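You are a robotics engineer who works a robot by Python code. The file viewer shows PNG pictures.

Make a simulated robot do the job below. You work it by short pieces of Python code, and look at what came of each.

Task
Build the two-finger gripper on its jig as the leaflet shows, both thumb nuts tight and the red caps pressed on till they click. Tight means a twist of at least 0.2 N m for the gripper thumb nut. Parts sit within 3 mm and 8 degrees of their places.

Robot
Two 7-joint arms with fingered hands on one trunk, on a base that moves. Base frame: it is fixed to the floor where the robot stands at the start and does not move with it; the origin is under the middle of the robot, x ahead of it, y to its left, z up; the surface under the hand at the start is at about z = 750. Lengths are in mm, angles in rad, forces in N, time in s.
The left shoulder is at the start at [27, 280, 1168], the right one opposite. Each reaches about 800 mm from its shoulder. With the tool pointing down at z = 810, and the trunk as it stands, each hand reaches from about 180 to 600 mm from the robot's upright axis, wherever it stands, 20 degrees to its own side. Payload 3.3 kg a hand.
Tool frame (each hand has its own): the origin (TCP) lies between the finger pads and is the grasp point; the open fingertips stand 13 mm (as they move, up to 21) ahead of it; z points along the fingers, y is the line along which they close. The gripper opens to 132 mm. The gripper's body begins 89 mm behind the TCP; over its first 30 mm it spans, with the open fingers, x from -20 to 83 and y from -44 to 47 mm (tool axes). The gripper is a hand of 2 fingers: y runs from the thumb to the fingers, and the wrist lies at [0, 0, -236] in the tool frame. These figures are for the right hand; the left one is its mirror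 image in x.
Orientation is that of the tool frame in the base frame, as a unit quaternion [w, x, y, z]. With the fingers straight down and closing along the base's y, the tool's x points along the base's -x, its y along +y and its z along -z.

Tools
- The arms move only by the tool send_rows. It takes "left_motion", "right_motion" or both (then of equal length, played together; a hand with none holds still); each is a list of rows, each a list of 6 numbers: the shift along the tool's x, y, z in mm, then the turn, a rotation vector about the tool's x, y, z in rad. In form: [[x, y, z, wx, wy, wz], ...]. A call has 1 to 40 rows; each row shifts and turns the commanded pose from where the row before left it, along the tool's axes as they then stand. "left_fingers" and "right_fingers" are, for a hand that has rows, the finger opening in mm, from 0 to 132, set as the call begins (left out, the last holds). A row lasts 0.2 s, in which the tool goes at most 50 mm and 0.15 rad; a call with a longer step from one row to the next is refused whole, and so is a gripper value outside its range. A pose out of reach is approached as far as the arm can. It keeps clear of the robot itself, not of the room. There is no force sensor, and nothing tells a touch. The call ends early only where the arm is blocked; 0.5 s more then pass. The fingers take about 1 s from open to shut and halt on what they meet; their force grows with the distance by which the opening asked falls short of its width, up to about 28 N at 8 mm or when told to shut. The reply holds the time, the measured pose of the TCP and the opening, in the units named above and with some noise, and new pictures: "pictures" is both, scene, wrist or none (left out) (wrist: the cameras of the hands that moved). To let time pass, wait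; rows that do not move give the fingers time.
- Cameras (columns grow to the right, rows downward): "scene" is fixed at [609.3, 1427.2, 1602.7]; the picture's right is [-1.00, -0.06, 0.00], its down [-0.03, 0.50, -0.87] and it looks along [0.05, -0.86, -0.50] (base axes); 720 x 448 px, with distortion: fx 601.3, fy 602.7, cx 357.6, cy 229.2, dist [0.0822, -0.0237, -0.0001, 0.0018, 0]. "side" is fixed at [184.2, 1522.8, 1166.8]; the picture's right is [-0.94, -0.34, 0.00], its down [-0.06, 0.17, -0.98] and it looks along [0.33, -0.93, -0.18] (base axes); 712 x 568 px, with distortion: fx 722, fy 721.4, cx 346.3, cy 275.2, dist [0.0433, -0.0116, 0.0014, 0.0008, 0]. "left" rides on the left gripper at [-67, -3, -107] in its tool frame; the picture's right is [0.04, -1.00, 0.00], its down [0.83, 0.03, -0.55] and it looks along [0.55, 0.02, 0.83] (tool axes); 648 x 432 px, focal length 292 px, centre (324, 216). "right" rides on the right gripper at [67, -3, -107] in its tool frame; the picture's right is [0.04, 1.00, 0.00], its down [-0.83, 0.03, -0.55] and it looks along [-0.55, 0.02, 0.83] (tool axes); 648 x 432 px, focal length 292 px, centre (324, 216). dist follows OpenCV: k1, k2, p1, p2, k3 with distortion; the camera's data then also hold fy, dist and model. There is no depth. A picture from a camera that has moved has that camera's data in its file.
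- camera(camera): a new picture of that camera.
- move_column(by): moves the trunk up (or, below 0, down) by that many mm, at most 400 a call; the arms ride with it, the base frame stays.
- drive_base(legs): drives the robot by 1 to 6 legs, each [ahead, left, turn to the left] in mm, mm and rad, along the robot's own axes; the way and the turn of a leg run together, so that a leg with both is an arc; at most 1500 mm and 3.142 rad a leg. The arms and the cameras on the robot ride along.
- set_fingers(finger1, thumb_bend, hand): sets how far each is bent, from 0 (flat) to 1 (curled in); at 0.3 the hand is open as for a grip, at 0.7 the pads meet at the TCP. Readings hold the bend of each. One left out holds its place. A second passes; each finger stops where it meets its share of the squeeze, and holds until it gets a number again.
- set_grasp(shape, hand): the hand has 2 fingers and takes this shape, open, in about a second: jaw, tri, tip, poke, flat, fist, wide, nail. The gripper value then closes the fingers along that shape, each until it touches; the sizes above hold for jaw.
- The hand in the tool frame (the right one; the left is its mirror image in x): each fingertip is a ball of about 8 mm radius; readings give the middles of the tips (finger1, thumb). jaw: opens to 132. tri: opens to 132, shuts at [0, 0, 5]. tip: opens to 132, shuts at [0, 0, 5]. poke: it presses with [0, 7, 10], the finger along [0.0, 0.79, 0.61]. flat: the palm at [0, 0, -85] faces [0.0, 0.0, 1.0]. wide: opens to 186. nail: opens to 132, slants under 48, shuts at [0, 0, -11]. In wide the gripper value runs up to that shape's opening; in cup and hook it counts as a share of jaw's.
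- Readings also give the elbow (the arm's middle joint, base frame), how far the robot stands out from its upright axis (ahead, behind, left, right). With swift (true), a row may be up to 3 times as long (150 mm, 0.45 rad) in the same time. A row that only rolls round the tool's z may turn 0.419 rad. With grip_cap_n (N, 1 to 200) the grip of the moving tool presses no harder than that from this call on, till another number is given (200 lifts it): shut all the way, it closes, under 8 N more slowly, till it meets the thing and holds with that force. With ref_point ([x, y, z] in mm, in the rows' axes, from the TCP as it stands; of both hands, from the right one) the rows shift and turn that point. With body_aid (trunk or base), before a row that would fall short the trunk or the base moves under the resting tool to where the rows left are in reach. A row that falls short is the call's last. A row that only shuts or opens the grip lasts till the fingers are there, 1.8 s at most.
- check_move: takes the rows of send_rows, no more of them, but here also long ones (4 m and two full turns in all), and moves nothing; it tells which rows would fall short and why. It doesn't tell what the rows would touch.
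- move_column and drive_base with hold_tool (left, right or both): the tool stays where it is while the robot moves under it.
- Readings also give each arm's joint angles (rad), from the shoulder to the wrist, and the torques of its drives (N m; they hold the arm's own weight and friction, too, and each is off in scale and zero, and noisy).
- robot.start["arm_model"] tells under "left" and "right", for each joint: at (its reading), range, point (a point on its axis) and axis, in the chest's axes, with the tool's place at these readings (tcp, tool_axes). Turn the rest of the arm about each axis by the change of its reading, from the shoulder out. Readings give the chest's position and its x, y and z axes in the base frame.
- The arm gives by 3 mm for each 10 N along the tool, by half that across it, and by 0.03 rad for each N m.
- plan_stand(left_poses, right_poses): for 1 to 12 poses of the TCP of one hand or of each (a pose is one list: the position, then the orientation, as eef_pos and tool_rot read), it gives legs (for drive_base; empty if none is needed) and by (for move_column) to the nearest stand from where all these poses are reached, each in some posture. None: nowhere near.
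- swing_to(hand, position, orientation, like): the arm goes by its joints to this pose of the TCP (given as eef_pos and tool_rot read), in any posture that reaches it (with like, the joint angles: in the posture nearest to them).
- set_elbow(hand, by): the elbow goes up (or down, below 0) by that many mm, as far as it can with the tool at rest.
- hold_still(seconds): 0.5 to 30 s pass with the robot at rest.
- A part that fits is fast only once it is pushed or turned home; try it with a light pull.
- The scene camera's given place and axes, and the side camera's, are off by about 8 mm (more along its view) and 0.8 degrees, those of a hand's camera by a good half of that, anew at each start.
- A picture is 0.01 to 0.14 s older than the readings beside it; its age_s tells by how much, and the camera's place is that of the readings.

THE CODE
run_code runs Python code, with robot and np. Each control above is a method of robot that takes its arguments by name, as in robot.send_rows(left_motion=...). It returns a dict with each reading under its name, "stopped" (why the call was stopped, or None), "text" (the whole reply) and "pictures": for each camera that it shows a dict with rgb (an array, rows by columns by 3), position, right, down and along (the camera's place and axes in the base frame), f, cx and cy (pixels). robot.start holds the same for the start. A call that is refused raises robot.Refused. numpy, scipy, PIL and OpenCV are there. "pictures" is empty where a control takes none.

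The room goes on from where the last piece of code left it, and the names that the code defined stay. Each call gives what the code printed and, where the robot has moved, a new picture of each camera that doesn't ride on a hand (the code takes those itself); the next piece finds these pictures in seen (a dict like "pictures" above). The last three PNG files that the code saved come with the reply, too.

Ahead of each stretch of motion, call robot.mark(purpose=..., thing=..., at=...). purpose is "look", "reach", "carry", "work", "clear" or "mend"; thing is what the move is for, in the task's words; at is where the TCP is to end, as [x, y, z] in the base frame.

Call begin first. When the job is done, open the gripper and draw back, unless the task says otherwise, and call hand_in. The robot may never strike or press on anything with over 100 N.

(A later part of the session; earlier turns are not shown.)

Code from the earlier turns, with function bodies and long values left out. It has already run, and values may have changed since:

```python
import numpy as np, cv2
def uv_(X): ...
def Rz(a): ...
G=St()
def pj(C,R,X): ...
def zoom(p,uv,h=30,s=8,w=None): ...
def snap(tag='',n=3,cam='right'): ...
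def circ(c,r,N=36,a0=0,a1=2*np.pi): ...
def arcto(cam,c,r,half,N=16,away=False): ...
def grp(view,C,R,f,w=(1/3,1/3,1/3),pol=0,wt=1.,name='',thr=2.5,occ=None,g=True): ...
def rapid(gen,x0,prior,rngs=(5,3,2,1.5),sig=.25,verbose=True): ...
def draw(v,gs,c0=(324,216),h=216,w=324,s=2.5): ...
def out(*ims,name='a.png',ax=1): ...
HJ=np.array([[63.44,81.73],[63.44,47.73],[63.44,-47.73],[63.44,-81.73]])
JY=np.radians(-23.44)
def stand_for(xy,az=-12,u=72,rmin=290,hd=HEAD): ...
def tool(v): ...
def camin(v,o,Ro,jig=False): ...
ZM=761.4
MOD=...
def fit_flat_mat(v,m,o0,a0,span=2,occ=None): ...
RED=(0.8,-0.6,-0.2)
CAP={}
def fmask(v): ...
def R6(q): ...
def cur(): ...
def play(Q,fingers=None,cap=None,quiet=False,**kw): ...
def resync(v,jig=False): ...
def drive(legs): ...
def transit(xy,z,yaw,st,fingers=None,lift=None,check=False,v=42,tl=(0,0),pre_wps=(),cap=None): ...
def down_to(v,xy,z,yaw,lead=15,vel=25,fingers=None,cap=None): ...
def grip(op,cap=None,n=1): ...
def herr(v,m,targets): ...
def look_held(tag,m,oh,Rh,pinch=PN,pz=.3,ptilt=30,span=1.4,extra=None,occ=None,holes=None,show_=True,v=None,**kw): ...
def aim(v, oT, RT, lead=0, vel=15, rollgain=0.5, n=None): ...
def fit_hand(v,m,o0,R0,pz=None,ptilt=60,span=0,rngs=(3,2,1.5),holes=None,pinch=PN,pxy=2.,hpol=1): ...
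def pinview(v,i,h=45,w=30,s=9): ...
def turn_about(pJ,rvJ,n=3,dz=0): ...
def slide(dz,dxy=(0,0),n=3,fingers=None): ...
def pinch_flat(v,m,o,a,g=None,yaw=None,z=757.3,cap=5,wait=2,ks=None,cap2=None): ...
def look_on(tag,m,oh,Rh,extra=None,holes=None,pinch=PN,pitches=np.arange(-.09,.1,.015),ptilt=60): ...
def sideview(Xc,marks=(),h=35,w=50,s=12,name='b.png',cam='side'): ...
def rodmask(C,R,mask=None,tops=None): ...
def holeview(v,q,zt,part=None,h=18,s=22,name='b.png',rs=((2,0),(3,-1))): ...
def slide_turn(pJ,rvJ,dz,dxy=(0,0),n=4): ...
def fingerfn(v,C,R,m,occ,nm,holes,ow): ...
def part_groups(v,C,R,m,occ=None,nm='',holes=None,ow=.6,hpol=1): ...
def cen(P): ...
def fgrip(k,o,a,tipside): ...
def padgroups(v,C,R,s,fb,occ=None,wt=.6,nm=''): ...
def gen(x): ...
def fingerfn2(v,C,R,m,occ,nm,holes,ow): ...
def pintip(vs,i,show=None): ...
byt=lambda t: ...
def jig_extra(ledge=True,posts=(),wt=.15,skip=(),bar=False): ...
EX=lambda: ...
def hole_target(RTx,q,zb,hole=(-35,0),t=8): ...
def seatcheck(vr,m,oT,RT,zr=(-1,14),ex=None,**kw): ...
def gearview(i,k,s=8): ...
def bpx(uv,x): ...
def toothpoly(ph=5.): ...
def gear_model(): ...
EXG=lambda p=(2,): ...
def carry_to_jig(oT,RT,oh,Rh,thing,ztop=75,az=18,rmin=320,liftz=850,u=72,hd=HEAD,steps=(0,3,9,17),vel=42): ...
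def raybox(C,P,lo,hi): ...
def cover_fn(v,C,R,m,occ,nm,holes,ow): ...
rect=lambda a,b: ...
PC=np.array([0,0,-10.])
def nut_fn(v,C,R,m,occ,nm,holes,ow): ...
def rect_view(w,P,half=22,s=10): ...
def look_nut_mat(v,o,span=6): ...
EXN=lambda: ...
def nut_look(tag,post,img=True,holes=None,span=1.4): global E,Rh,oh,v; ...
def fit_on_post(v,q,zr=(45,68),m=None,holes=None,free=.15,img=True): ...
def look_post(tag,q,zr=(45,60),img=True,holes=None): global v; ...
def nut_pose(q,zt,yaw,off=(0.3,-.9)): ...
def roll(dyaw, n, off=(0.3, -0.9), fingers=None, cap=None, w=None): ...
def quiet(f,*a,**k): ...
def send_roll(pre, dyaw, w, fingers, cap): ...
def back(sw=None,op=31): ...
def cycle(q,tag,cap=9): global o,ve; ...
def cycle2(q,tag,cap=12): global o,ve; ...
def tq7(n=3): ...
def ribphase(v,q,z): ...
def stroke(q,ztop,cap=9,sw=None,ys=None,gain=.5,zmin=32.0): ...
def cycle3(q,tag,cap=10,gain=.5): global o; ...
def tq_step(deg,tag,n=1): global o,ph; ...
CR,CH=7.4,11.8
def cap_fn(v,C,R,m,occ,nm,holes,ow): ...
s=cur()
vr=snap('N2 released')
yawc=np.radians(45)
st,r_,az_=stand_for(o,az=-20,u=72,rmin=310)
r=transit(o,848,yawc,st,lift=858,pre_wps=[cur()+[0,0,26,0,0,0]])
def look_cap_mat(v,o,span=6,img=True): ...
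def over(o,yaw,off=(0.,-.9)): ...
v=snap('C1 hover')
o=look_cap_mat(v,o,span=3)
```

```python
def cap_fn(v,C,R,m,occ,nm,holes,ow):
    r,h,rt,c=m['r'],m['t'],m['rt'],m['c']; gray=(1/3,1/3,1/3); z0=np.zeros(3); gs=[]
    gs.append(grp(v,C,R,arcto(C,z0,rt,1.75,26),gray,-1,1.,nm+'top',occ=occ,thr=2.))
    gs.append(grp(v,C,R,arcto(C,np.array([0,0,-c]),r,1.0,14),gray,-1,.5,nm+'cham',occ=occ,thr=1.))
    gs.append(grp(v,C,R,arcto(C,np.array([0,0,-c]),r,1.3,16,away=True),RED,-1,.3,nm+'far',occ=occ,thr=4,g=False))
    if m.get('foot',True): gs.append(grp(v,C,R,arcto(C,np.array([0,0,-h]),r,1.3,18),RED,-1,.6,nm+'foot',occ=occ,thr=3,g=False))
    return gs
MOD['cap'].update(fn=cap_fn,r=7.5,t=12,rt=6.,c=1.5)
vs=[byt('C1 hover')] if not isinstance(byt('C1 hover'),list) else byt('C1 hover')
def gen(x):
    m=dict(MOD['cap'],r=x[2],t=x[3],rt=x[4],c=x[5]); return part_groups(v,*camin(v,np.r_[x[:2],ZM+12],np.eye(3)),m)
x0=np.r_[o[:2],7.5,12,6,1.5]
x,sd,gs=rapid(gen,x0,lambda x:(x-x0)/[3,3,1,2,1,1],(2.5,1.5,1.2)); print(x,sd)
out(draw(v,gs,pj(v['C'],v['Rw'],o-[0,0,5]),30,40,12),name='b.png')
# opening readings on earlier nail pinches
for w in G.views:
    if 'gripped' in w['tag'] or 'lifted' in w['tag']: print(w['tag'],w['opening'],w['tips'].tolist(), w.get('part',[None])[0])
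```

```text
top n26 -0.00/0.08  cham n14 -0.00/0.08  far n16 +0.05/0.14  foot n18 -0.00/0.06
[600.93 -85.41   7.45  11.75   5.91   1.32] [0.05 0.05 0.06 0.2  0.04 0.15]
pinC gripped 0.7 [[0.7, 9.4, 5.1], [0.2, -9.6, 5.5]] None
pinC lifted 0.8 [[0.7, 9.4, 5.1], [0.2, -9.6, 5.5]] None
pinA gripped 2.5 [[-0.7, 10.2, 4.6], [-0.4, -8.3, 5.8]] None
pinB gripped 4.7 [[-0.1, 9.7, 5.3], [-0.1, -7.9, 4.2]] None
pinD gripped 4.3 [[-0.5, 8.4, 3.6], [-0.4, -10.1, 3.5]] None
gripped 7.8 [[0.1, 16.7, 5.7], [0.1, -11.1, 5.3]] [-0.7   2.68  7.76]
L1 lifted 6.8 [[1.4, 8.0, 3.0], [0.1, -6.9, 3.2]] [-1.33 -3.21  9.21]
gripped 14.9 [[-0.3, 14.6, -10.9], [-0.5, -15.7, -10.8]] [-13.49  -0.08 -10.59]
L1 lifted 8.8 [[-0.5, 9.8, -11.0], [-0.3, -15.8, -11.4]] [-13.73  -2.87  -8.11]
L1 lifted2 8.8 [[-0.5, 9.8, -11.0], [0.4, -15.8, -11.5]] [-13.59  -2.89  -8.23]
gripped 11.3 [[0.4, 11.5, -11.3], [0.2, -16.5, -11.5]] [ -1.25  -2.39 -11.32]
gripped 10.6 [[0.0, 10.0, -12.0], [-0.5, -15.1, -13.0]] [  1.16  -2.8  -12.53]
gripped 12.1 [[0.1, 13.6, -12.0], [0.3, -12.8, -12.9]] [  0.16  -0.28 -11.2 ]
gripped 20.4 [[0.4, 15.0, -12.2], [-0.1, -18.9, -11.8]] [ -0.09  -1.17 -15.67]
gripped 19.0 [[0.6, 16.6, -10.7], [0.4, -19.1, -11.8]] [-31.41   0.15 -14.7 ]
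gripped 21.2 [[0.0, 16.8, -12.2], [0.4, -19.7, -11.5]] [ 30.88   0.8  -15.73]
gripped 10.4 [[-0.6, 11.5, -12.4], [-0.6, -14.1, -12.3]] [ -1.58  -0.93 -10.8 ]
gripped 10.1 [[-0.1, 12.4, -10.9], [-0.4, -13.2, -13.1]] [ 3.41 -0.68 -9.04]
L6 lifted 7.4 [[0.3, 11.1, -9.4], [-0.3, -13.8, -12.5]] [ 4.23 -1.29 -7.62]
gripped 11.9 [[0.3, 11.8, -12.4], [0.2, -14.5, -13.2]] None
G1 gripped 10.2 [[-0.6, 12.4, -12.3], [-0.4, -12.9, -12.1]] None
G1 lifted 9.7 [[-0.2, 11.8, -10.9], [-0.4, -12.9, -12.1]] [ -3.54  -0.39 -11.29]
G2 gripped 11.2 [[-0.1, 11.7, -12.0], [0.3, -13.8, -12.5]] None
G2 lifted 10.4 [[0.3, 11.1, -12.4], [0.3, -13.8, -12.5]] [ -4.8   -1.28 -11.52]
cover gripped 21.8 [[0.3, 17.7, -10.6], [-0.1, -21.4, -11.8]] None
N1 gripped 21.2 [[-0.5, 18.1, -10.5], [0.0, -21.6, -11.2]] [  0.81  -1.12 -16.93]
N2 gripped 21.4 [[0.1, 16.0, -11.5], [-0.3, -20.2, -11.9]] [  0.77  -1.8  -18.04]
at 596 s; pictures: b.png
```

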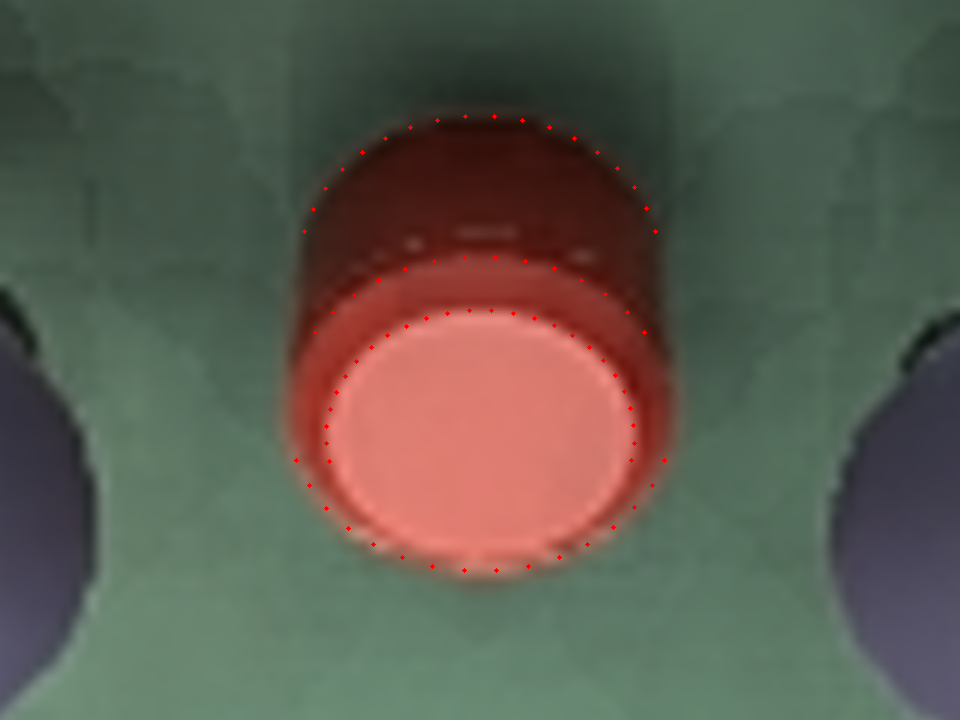

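```python
MOD['cap'].update(r=7.45,t=11.8,rt=5.92,c=1.35)
o=np.r_[x[:2],ZM+12]
resync(v); t=np.r_[over(o,yawc),759.,yawc,0,0]; s=cur()
play([np.r_[t[:2],s[2]-3,t[3:]],np.r_[t[:2],763,t[3:]],t,t])
v=snap('C1 at'); o=look_cap_mat(v,o,span=2)
```

```text
t 597.1 cmd [600.29 -84.77 759.  ] yaw 45.0 err [0.51 0.67 0.3 ] rot(mrad) [8. 1. 3.] open 25.2 tips [[0.3, 20.6, -10.6], [0.3, -20.4, -11.2]] 
   q [ 1.7   1.   -2.16  1.84 -1.06 -0.09  0.32] tq [12.0, -1.65, 3.86, 0.26, 0.29, 0.1, -0.02]
top n26 -0.03/0.11  cham n14 +0.06/0.08  far n16 -0.04/0.12  foot n18 -0.08/0.09
cap [600.9  -85.35 773.4 ] in tool [  1.03  -0.78 -14.  ] tcp [601.04 -83.97 759.41]
at 597 s; pictures: scene, side, a.png, b.png
```

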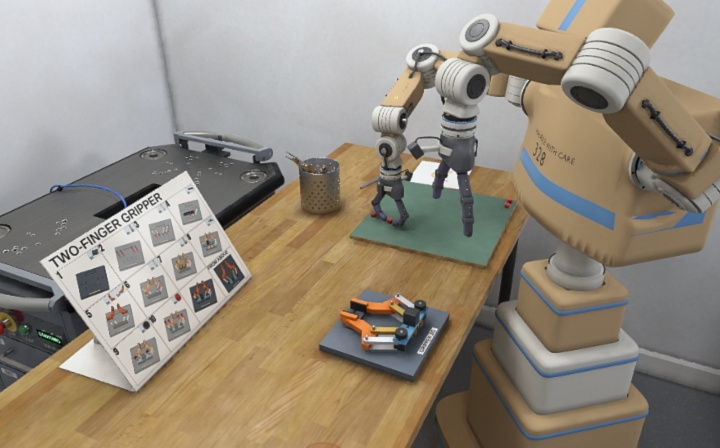

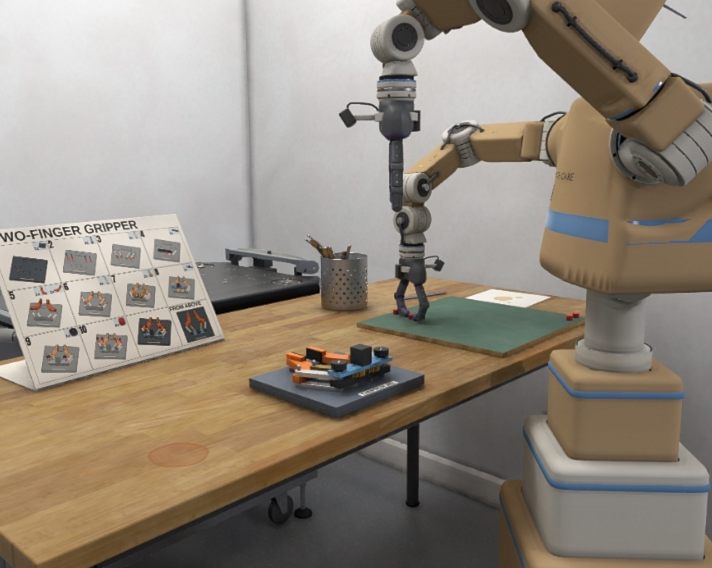

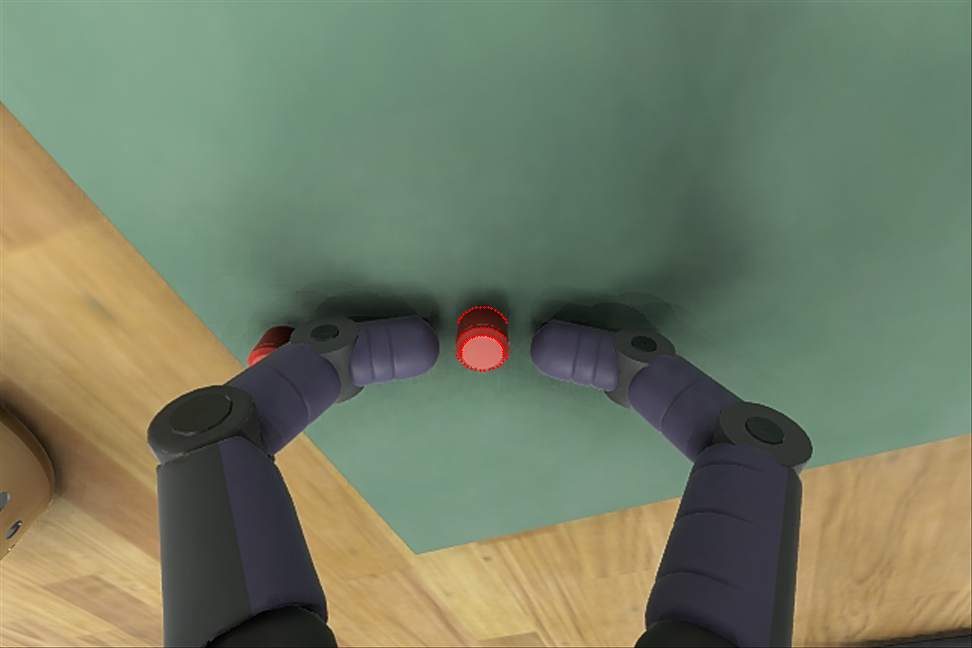

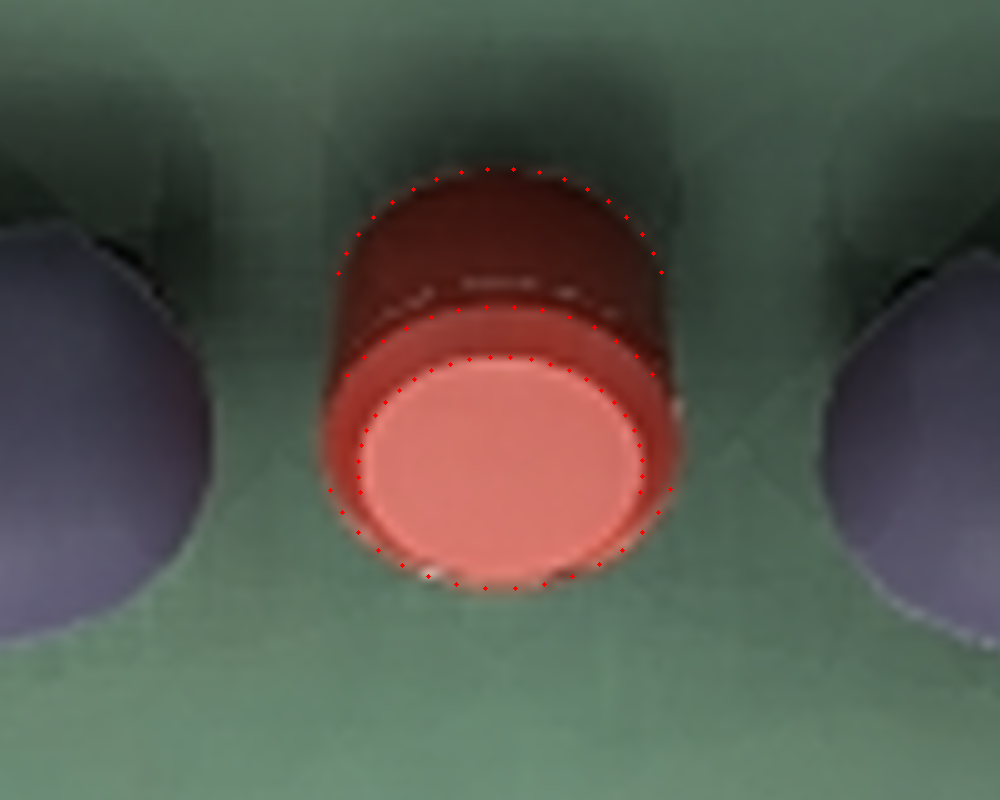

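```python
resync(v); s=cur(); s[:3]+=G.R@[.7,0,0]
play([s],fingers=0,cap=5)
v=snap('C1 gripped'); tp,tR=tool(v); oh=tR.T@(o-tp); Rh=tR.T@Rz(yawc)
G.zp=(oh[2],.5); print(oh, G.rollsd)
oh,Rh=fit_hand(v,MOD['cap'],oh,Rh,pinch=PC,span=1.4,ptilt=60)
out(draw(v,v['pgs'],pj(G.Mt,G.MR,oh+[0,0,5]),40,55,10),name='b.png')
```

```text
t 597.8 cmd [600.55 -84.47 759.41] yaw 45.2 err [ 0.15  0.17 -0.31] rot(mrad) [ 2. -3.  0.] open 15.8 tips [[0.2, 14.9, -10.4], [0.5, -15.8, -11.0]] 
   q [ 1.7   1.   -2.16  1.85 -1.06 -0.09  0.32] tq [12.34, -1.06, 3.82, 1.0, -0.17, -0.03, 0.13]
[  0.82  -0.71 -14.17] 25
top n13 -0.02/0.06  cham n10 +0.11/0.17  far n11 -0.10/0.11  foot n18 -0.01/0.11
in hand o [  0.83  -0.33 -14.06] zp -14.06 pitch -2 roll 10 change [-0.01  0.36  0.1 ] [ 3.1 -2.9  0.1]
at 598 s; pictures: scene, side, b.png
```

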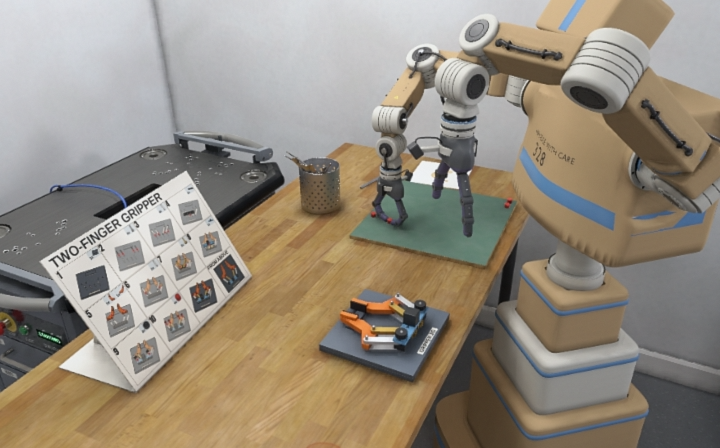

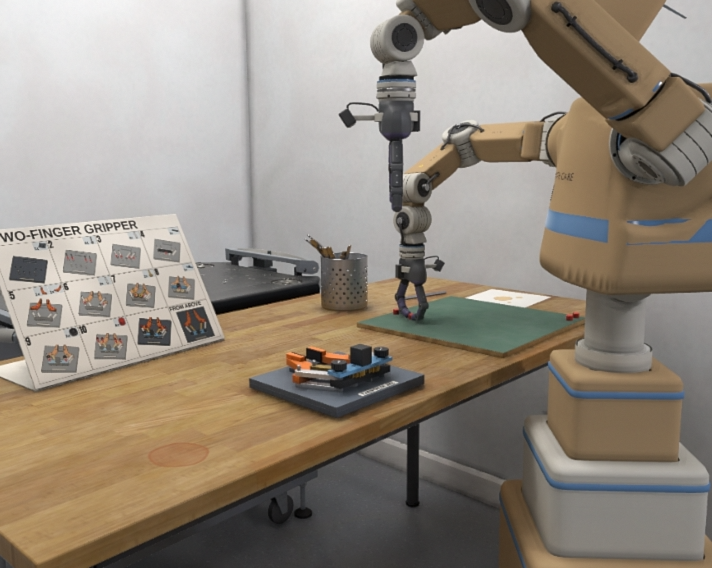

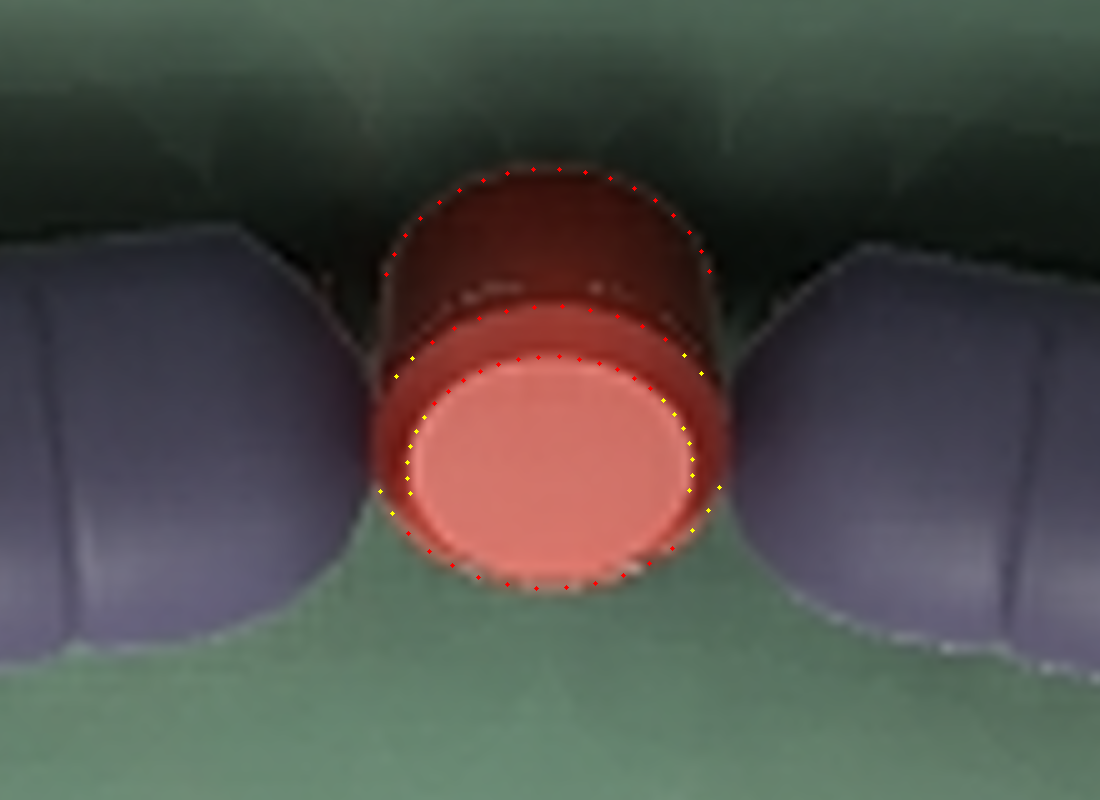

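```python
def unmask_top(v,oh,Rh):
    m=fmask(v); P_=circ((0,0,0),7.2,24)[0]; cv2.fillPoly(m,[pj(G.Mt,G.MR,oh+P_@Rh.T).round().astype(np.int32)],0)
def cap_in_hand(v,oh,Rh,span=1.4,ptilt=60,img=True):
    unmask_top(v,oh,Rh); oh,Rh=fit_hand(v,MOD['cap'],oh,Rh,pinch=PC,span=0,ptilt=ptilt) if not span else fit_hand(v,MOD['cap'],oh,Rh,pinch=PC,span=span,ptilt=ptilt)
    if img: out(draw(v,v['pgs'],pj(G.Mt,G.MR,oh+[0,0,5]),40,55,10),name='b.png')
    return oh,Rh
grip(0,7,2)
v=snap('C1 gripped2'); G.rollsd=40; oh,Rh=cap_in_hand(v,oh,Rh)
```

```text
t 599.5 cmd [600.55 -84.47 759.41] yaw 45.2 err [ 1.25  0.37 -1.21] rot(mrad) [0. 1. 0.] open 11.5 tips [[-0.1, 11.3, -11.6], [-0.1, -15.4, -11.6]] 
   q [ 1.69  1.   -2.16  1.84 -1.05 -0.09  0.32] tq [12.35, -2.24, 3.92, 1.15, 0.44, 0.09, 0.05]
top n26 -0.01/0.09  cham n10 +0.13/0.05  far n12 +0.20/0.12  foot n16 +0.02/0.12
in hand o [  0.88  -1.5  -14.41] zp -14.39 pitch -2 roll 12 change [ 0.05 -1.17 -0.34] [ 1.8  0.1 -0.4]
at 599 s; pictures: scene, side, b.png
```

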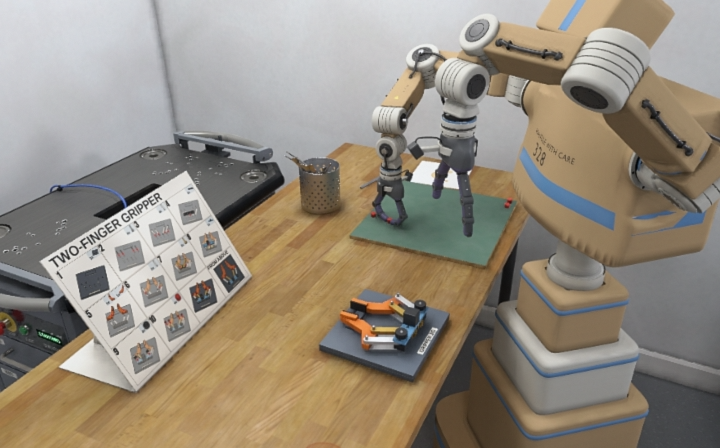

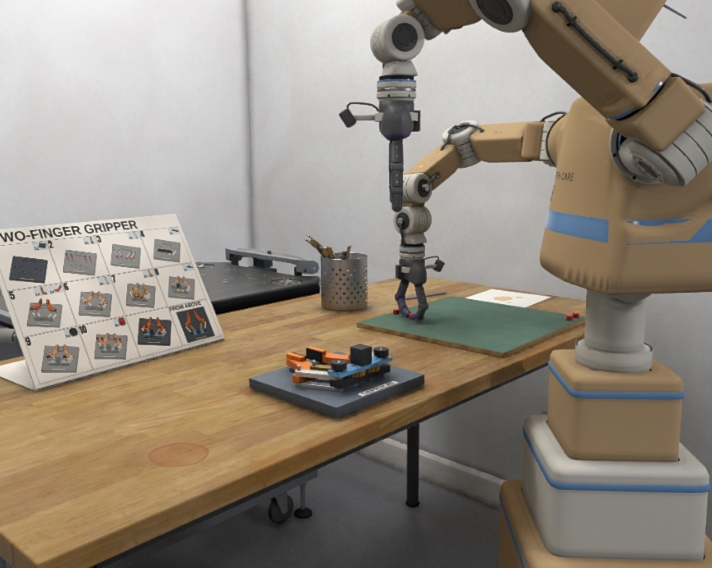

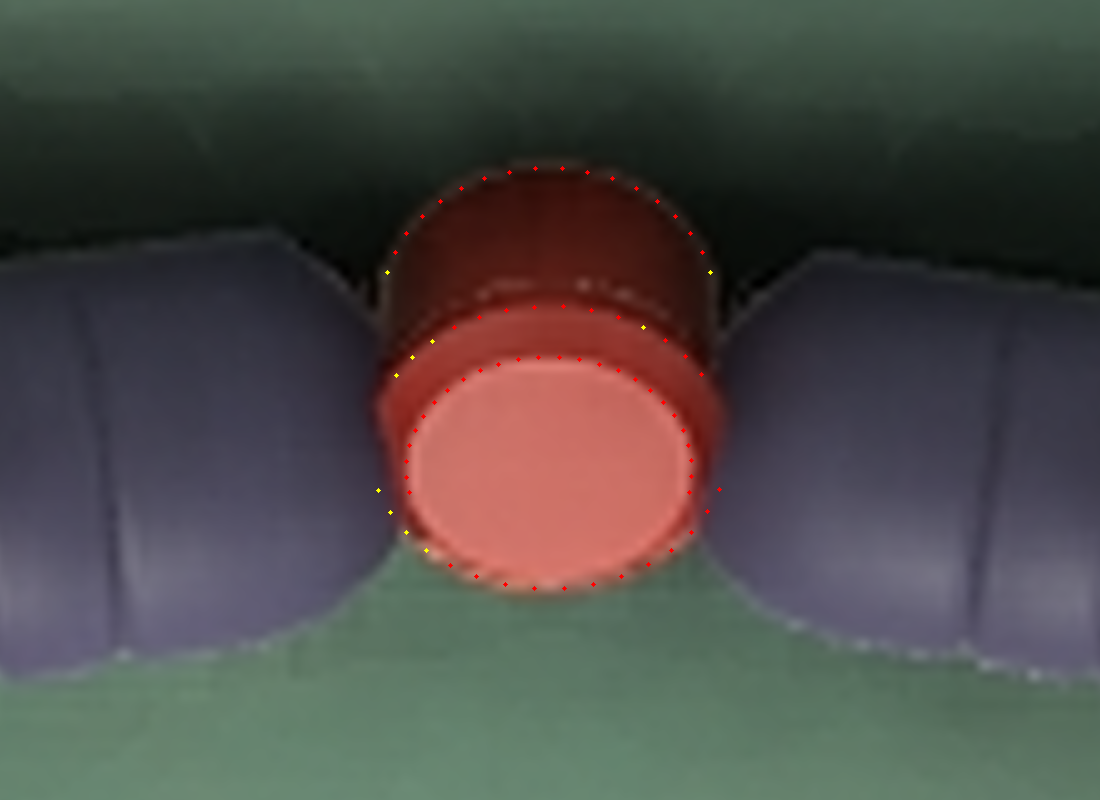

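```python
resync(v); yj=np.radians(25); ip=0
oT=np.r_[HJ[ip],40.]; RT=Rz(yj-JY)
r=carry_to_jig(oT,RT,oh,Rh,'red cap',ztop=86,az=18,rmin=320,liftz=850,u=72)
def look_cap(tag,oh,Rh,span=1.4,ptilt=60,v=None,big=True):
    v=v or snap(tag); unmask_top(v,oh,Rh)
    v,oh,Rh=look_held(tag,MOD['cap'],oh,Rh,pinch=PC,extra=EXN(),ptilt=ptilt,span=span,v=v,show_=big)
    out(draw(v,v['pgs'],pj(G.Mt,G.MR,oh+[0,0,12]),45,60,9),name='b.png')
    return v,oh,Rh
if r:
    G.zp=(oh[2],.7); v,oh,Rh=look_cap('C1 over',oh,Rh); herr(v,MOD['cap'],[HJ[ip]])
```

```text
stand [298.66 511.44   0.3 ] 320 24.462318167952354 q [646.53 466.34 841.61   0.44  -0.01  -0.  ]
base [296.6  509.7    0.31] None
t 605.4 cmd [644.57 465.19 841.61] yaw 25.3 err [ 2.13  1.71 -2.11] rot(mrad) [-1. -2.  2.] open 9.4 tips [[0.2, 12.0, -10.4], [-0.4, -15.1, -10.6]] 
   q [ 1.82  0.29 -1.94  2.05 -1.2   0.04  1.6 ] tq [15.88, -0.91, 4.6, 0.61, 0.05, -0.03, 0.11]
top n26 +0.05/0.12  cham n8 -0.09/0.06  far n16 -0.15/0.24  foot n14 -0.07/0.33
in hand o [  1.41  -1.29 -13.91] zp -13.88 pitch 2 roll 23 change [0.51 0.16 0.52] [11.8 -4.5  0.3]
e-x n11 +0.02/0.12  e+x n20 +0.04/0.13  e+y n37 -0.05/0.14  ledge n16 -0.11/0.14  pl5 n73 +0.15/0.16  pl6 n52 +0.61/0.56  pl7 n51 -0.40/0.22  pl9 n58 +0.15/0.72  pl11 n20 -0.85/0.42
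jig fit d [-2.71 -1.83 -0.14 -3.61 -4.54 -3.55] sd [0.24 0.25 0.1  1.28 1.13 0.67] 
  tcpJ [60.63 81.86 69.42] tool-cmd [-0.68  0.49 -2.19] [-6.7 -4.7 -1.8]
hole bottoms - pins: [[-2.55, -1.95, 71.52]] tilt mrad [  6. -20.]
at 605 s; pictures: scene, side, a.png, b.png
```

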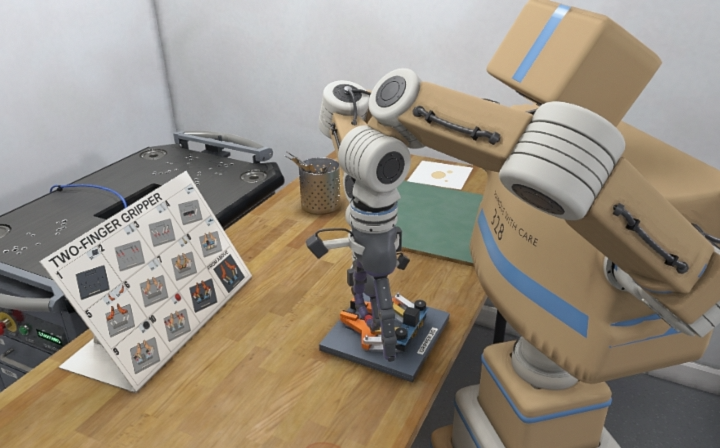

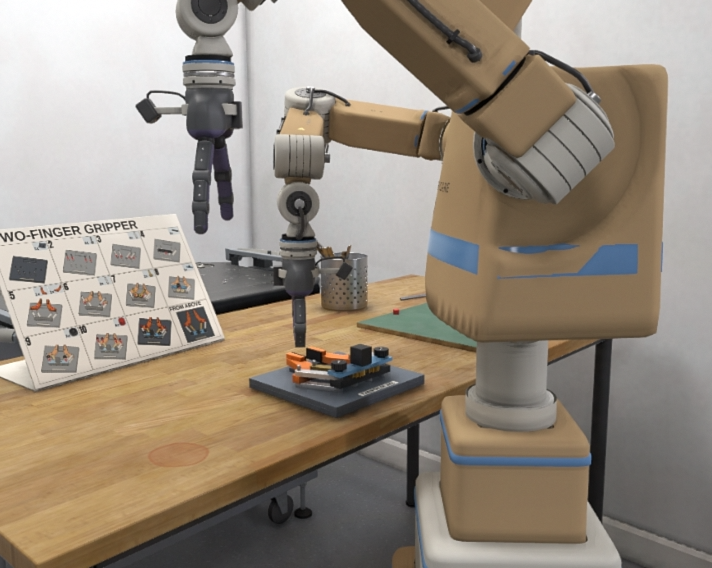

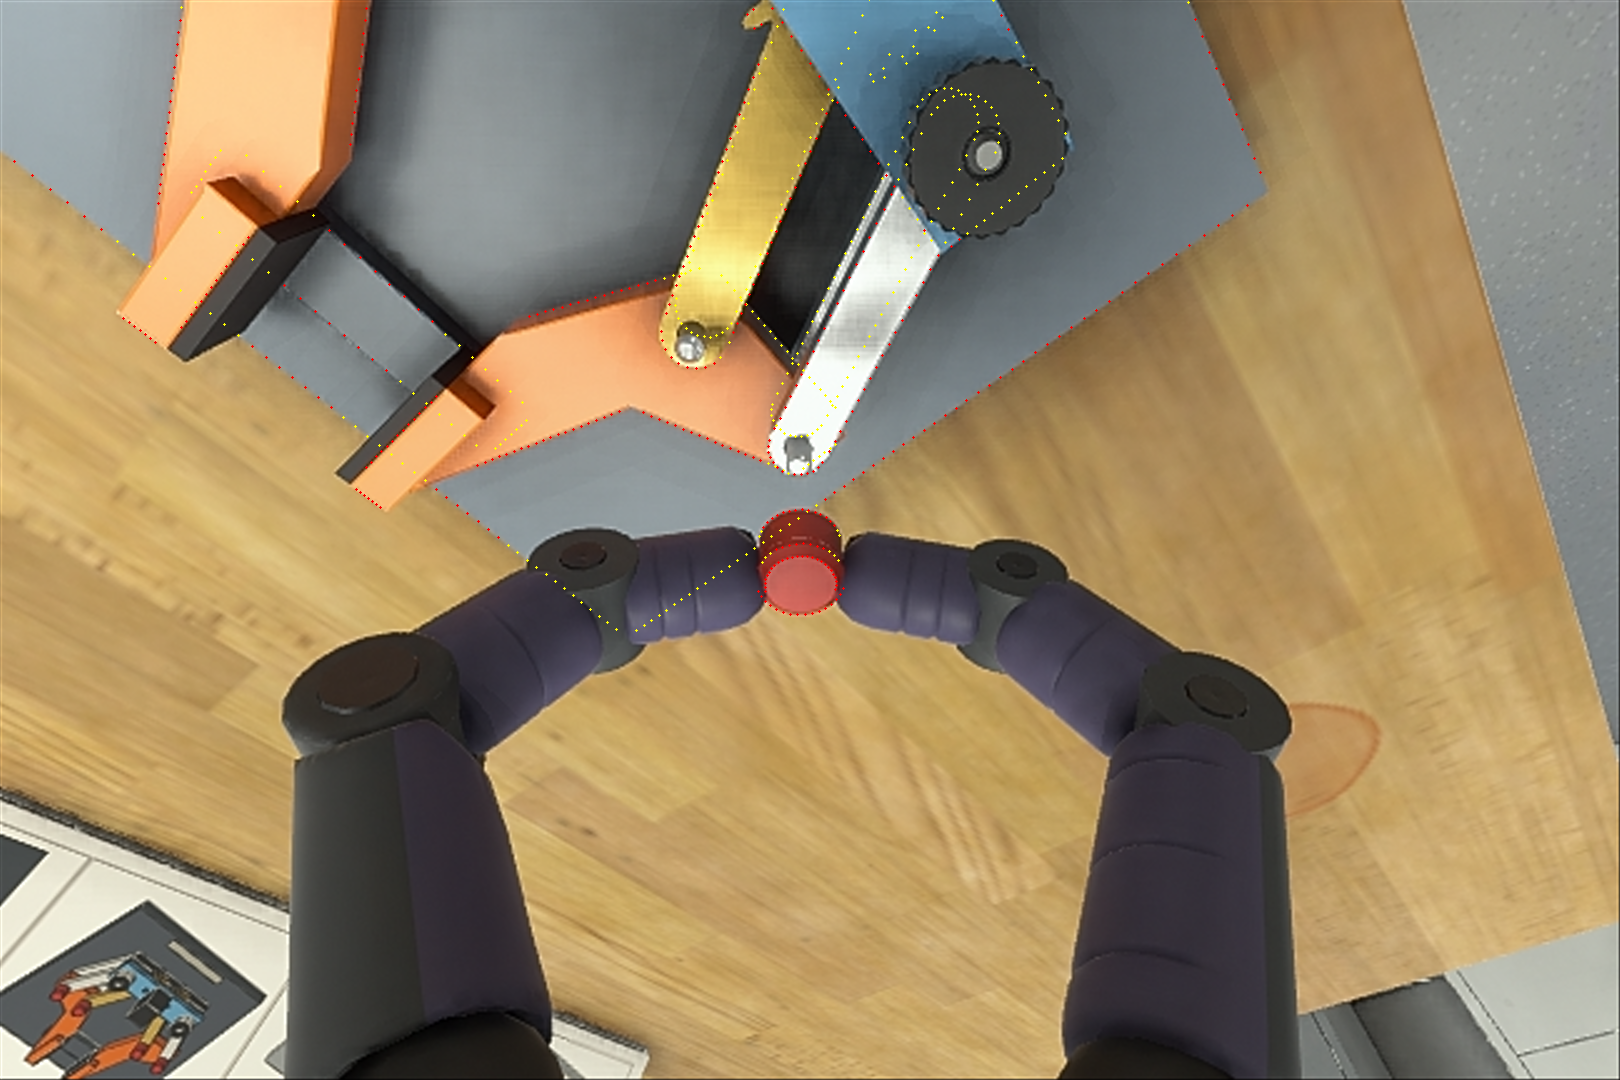

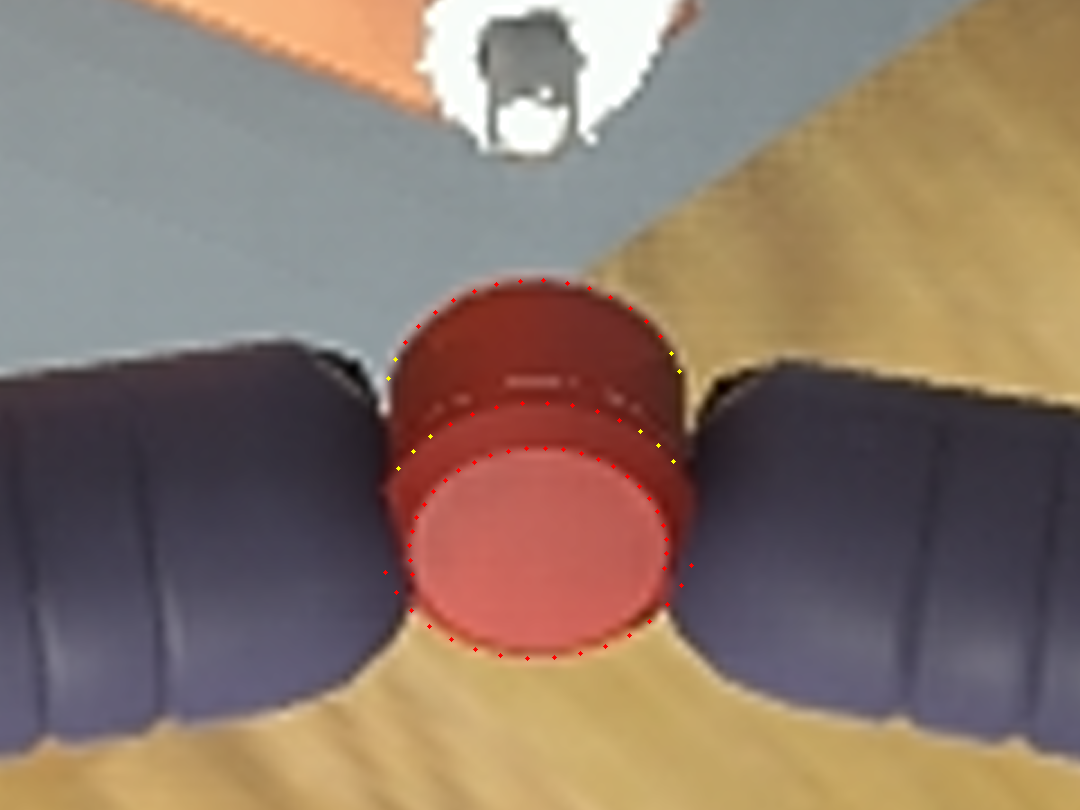

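```python
def pinview(v,i,q=None,s=16,h=18):
    q=HJ[i] if q is None else q; C,R=v['CJ'],v['RJ']; c0=pj(C,R,np.r_[q,32.]); im=zoom(v,c0,h,s,h).copy()
    for P_,col in ((circ((*q,37),2.0,16)[0],(255,0,0)),(circ((*q,35.8),3,24)[0],(0,255,0)),(circ((*q,28),3.0,24)[0],(0,0,255)),(circ((*q,28),7,40)[0],(255,0,255))):
        for u_ in pj(C,R,P_): cv2.circle(im,tuple(((u_-c0+h)*s).round().astype(int).tolist()),2,col,-1)
    return im
x0_,im0=pintip([v],0); x1_,im1=pintip([v],1)
out(pinview(v,0),pinview(v,1),name='a.png'); out(im0[0],im1[0],name='b.png')
```

```text
arc246 n14 -0.04/0.29  sil246 n12 +0.25/0.54
pin 0 tip offset [-0.46 -0.32] [0.05 0.06]
arc246 n13 -0.01/0.30  sil246 n9 +0.21/0.86
pin 1 tip offset [ 0.03 -0.34] [0.06 0.06]
at 605 s; pictures: a.png, b.png
```

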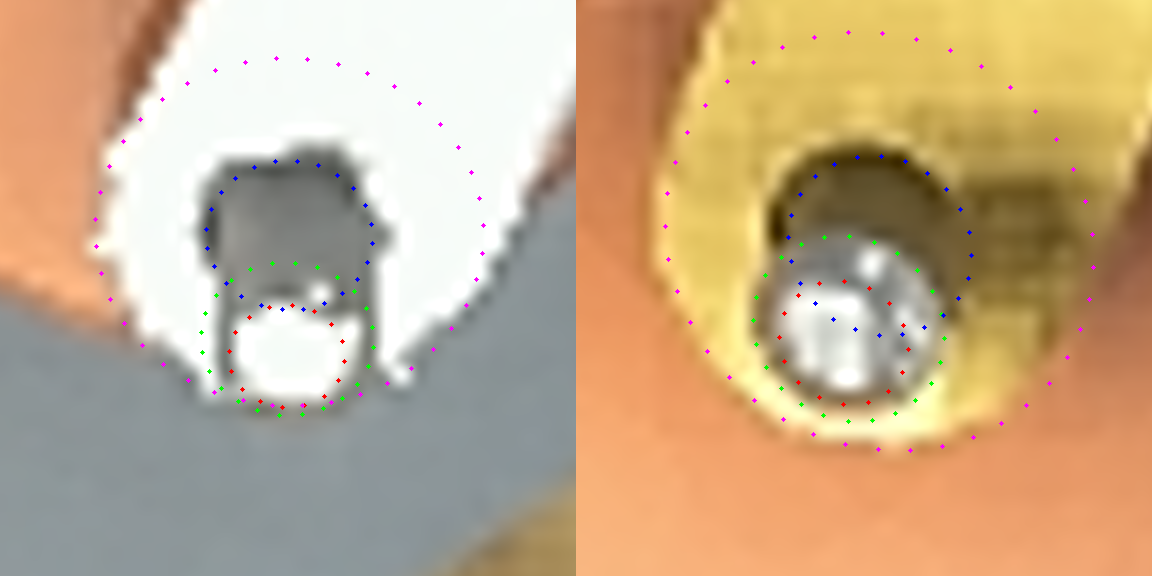

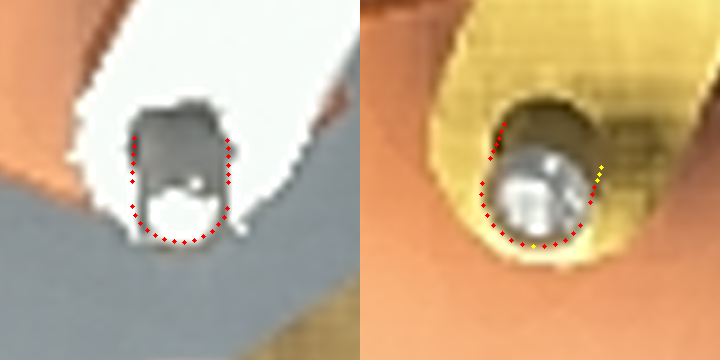

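```python
qp=HJ[0]+[-.25,0]
aim(v,np.r_[qp,52.5],RT,lead=11,vel=12,rollgain=.3)
G.zp=(oh[2],.7); v,oh,Rh=look_cap('C1 low',oh,Rh); E=herr(v,MOD['cap'],[qp])
```

```text
t 606.6 cmd [646.83 466.41 808.6 ] yaw 25.2 err [ 0.87 -0.41 -2.2 ] rot(mrad) [5. 3. 4.] open 9.4 tips [[0.2, 12.0, -10.4], [-0.4, -15.1, -10.6]] 
   q [ 1.74  0.28 -1.98  1.98 -1.17 -0.03  1.54] tq [16.35, -1.11, 4.23, 0.92, -0.05, -0.07, 0.07]
top n26 +0.05/0.09  cham n8 -0.09/0.12  far n16 -0.17/0.23  foot n16 -0.13/0.25
in hand o [  1.26  -1.27 -13.69] zp -13.68 pitch 5 roll 12 change [-0.15  0.06  0.2 ] [-11.3  -3.   -0.1]
e-x n10 +0.03/0.11  e+x n13 +0.20/0.07  e+y n41 -0.02/0.13  ledge n14 -0.03/0.27  pl2 n15 -0.23/0.04  pl5 n75 +0.03/0.49  pl6 n44 +0.81/0.23  pl7 n36 -0.59/0.26  pl9 n52 +0.16/0.91  pl11 n15 -1.03/0.70
jig fit d [-2.16 -0.59  1.2  -1.8  -5.27 -2.19] sd [0.17 0.18 0.07 1.07 0.87 0.52] 
  tcpJ [62.81 83.1  38.11] tool-cmd [-0.45 -0.46 -0.49] [ 0.5 -1.3  0.6]
hole bottoms - pins: [[-0.1, -0.48, 39.99]] tilt mrad [ 4. -3.]
at 607 s; pictures: scene, side, a.png, b.png
```

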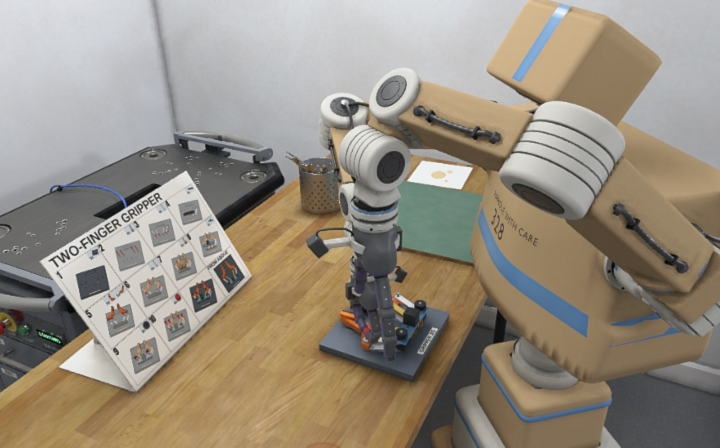

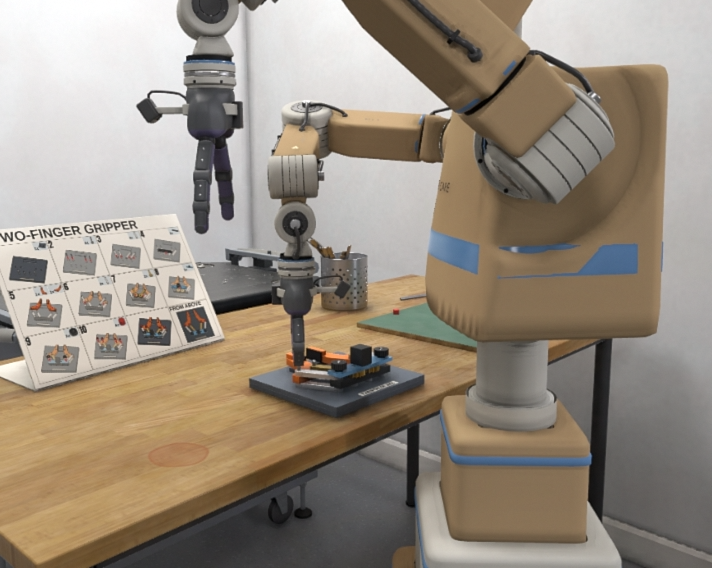

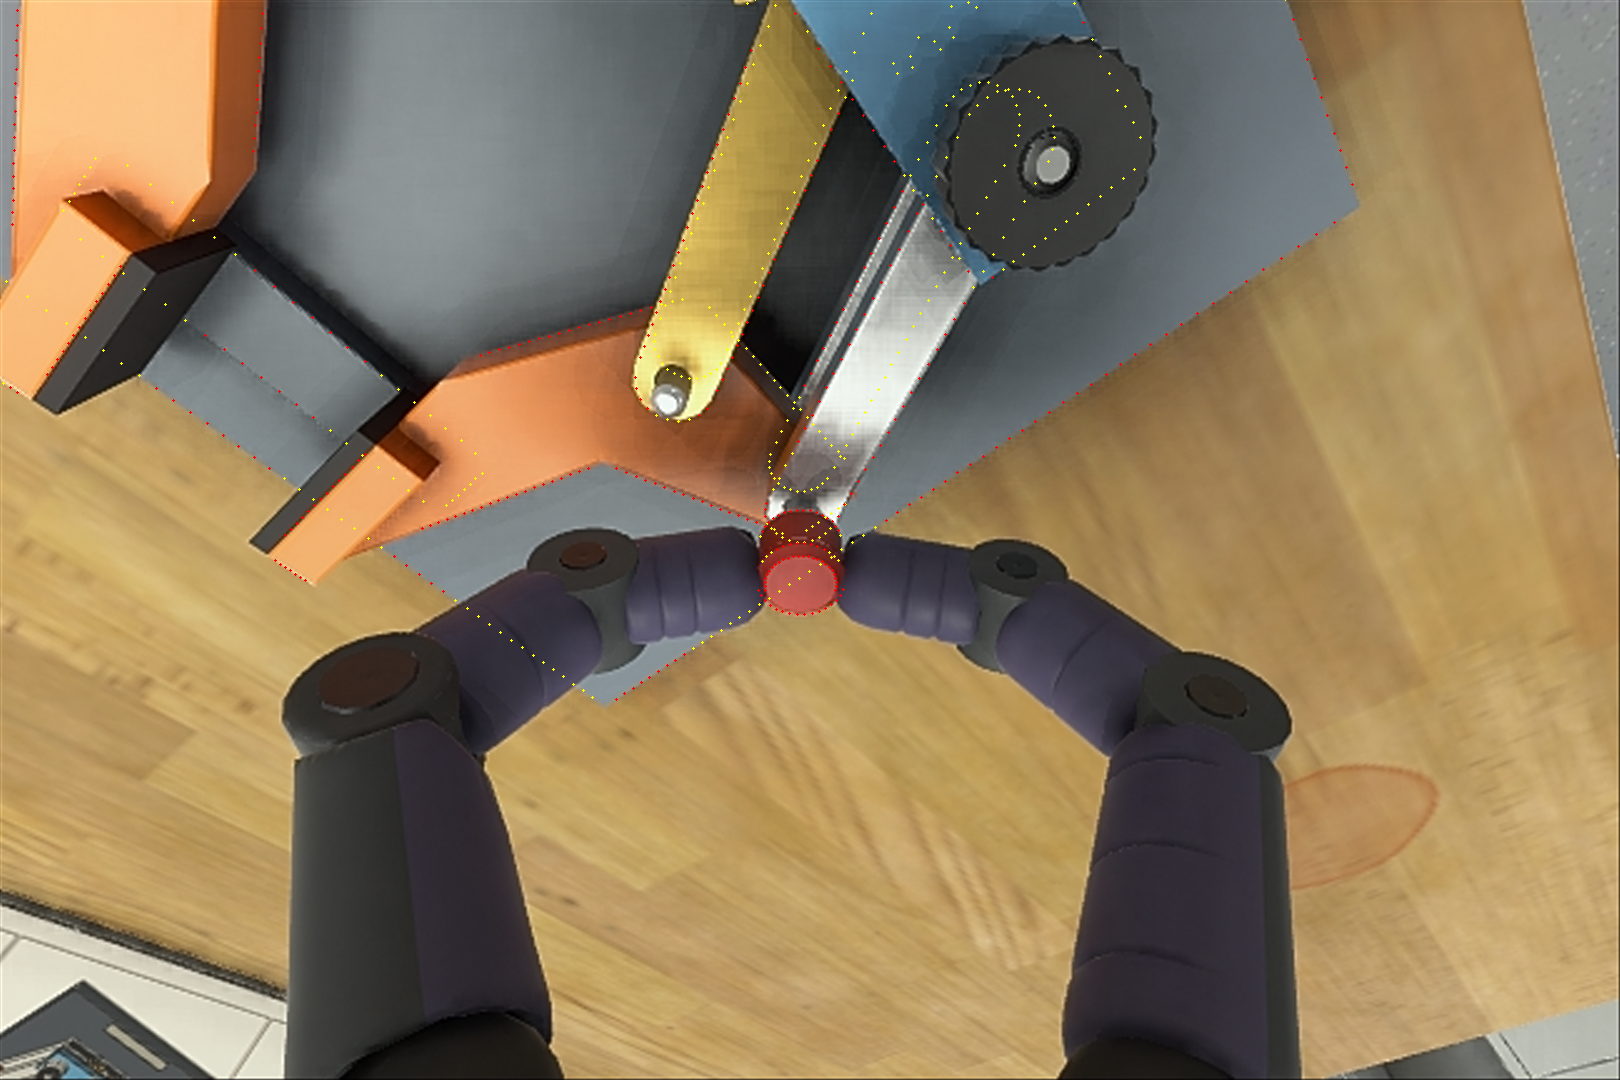

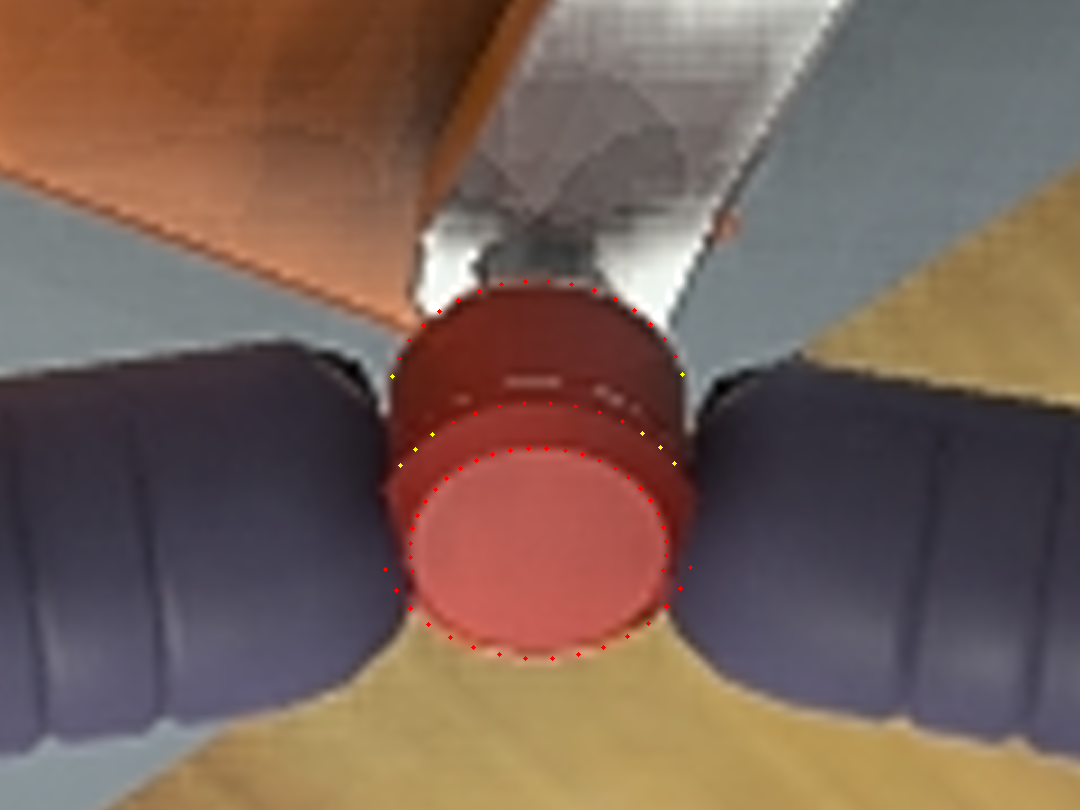

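```python
resync(v,True); d=-.75*E[0,:2]; s=cur(); dw=Rz(JY)@np.r_[d,0]
play([s+np.r_[dw[:2],-1.5,0,0,0],s+np.r_[dw[:2],-3.5,0,0,0],s+np.r_[dw[:2],-5.5,0,0,0],s+np.r_[dw[:2],-7,0,0,0]])
G.zp=(oh[2],1.); v,oh,Rh=look_cap('C1 enter',oh,Rh,big=False); E=herr(v,MOD['cap'],[qp])
```

```text
t 607.9 cmd [646.59 466.25 801.11] yaw 25.2 err [0.31 1.75 0.49] rot(mrad) [4. 4. 3.] open 9.4 tips [[0.2, 12.0, -10.4], [-0.4, -15.1, -10.6]] 
   q [ 1.72  0.27 -1.99  1.97 -1.16 -0.04  1.53] tq [16.11, -0.78, 4.08, 0.24, 0.16, 0.08, -0.03]
top n26 +0.05/0.10  cham n9 -0.15/0.16  far n16 -0.02/0.32  foot n15 -0.01/0.17
in hand o [  1.69  -1.31 -13.68] zp -13.83 pitch 106 roll 25 change [ 0.06 -0.08 -0.12] [  13.1 -100.9   -0.8]
e-x n10 +0.02/0.10  e+x n13 +0.17/0.03  e+y n43 -0.02/0.14  ledge n14 -0.05/0.29  pl2 n13 -0.29/0.03  pl5 n69 -0.00/0.49  pl6 n25 +1.21/0.09  pl7 n30 -0.52/0.27  pl9 n52 +0.11/0.94  pl11 n15 -1.15/0.34
jig fit d [-1.67 -1.28  0.1  -1.7  -5.53 -2.62] sd [0.16 0.17 0.07 1.02 0.81 0.53] 
  tcpJ [62.07 83.41 32.13] tool-cmd [-0.76  0.27  1.01] [ 0.3 -0.8  0.6]
hole bottoms - pins: [[-0.19, 0.27, 34.06]] tilt mrad [106. -16.]
at 608 s; pictures: scene, side, b.png
```

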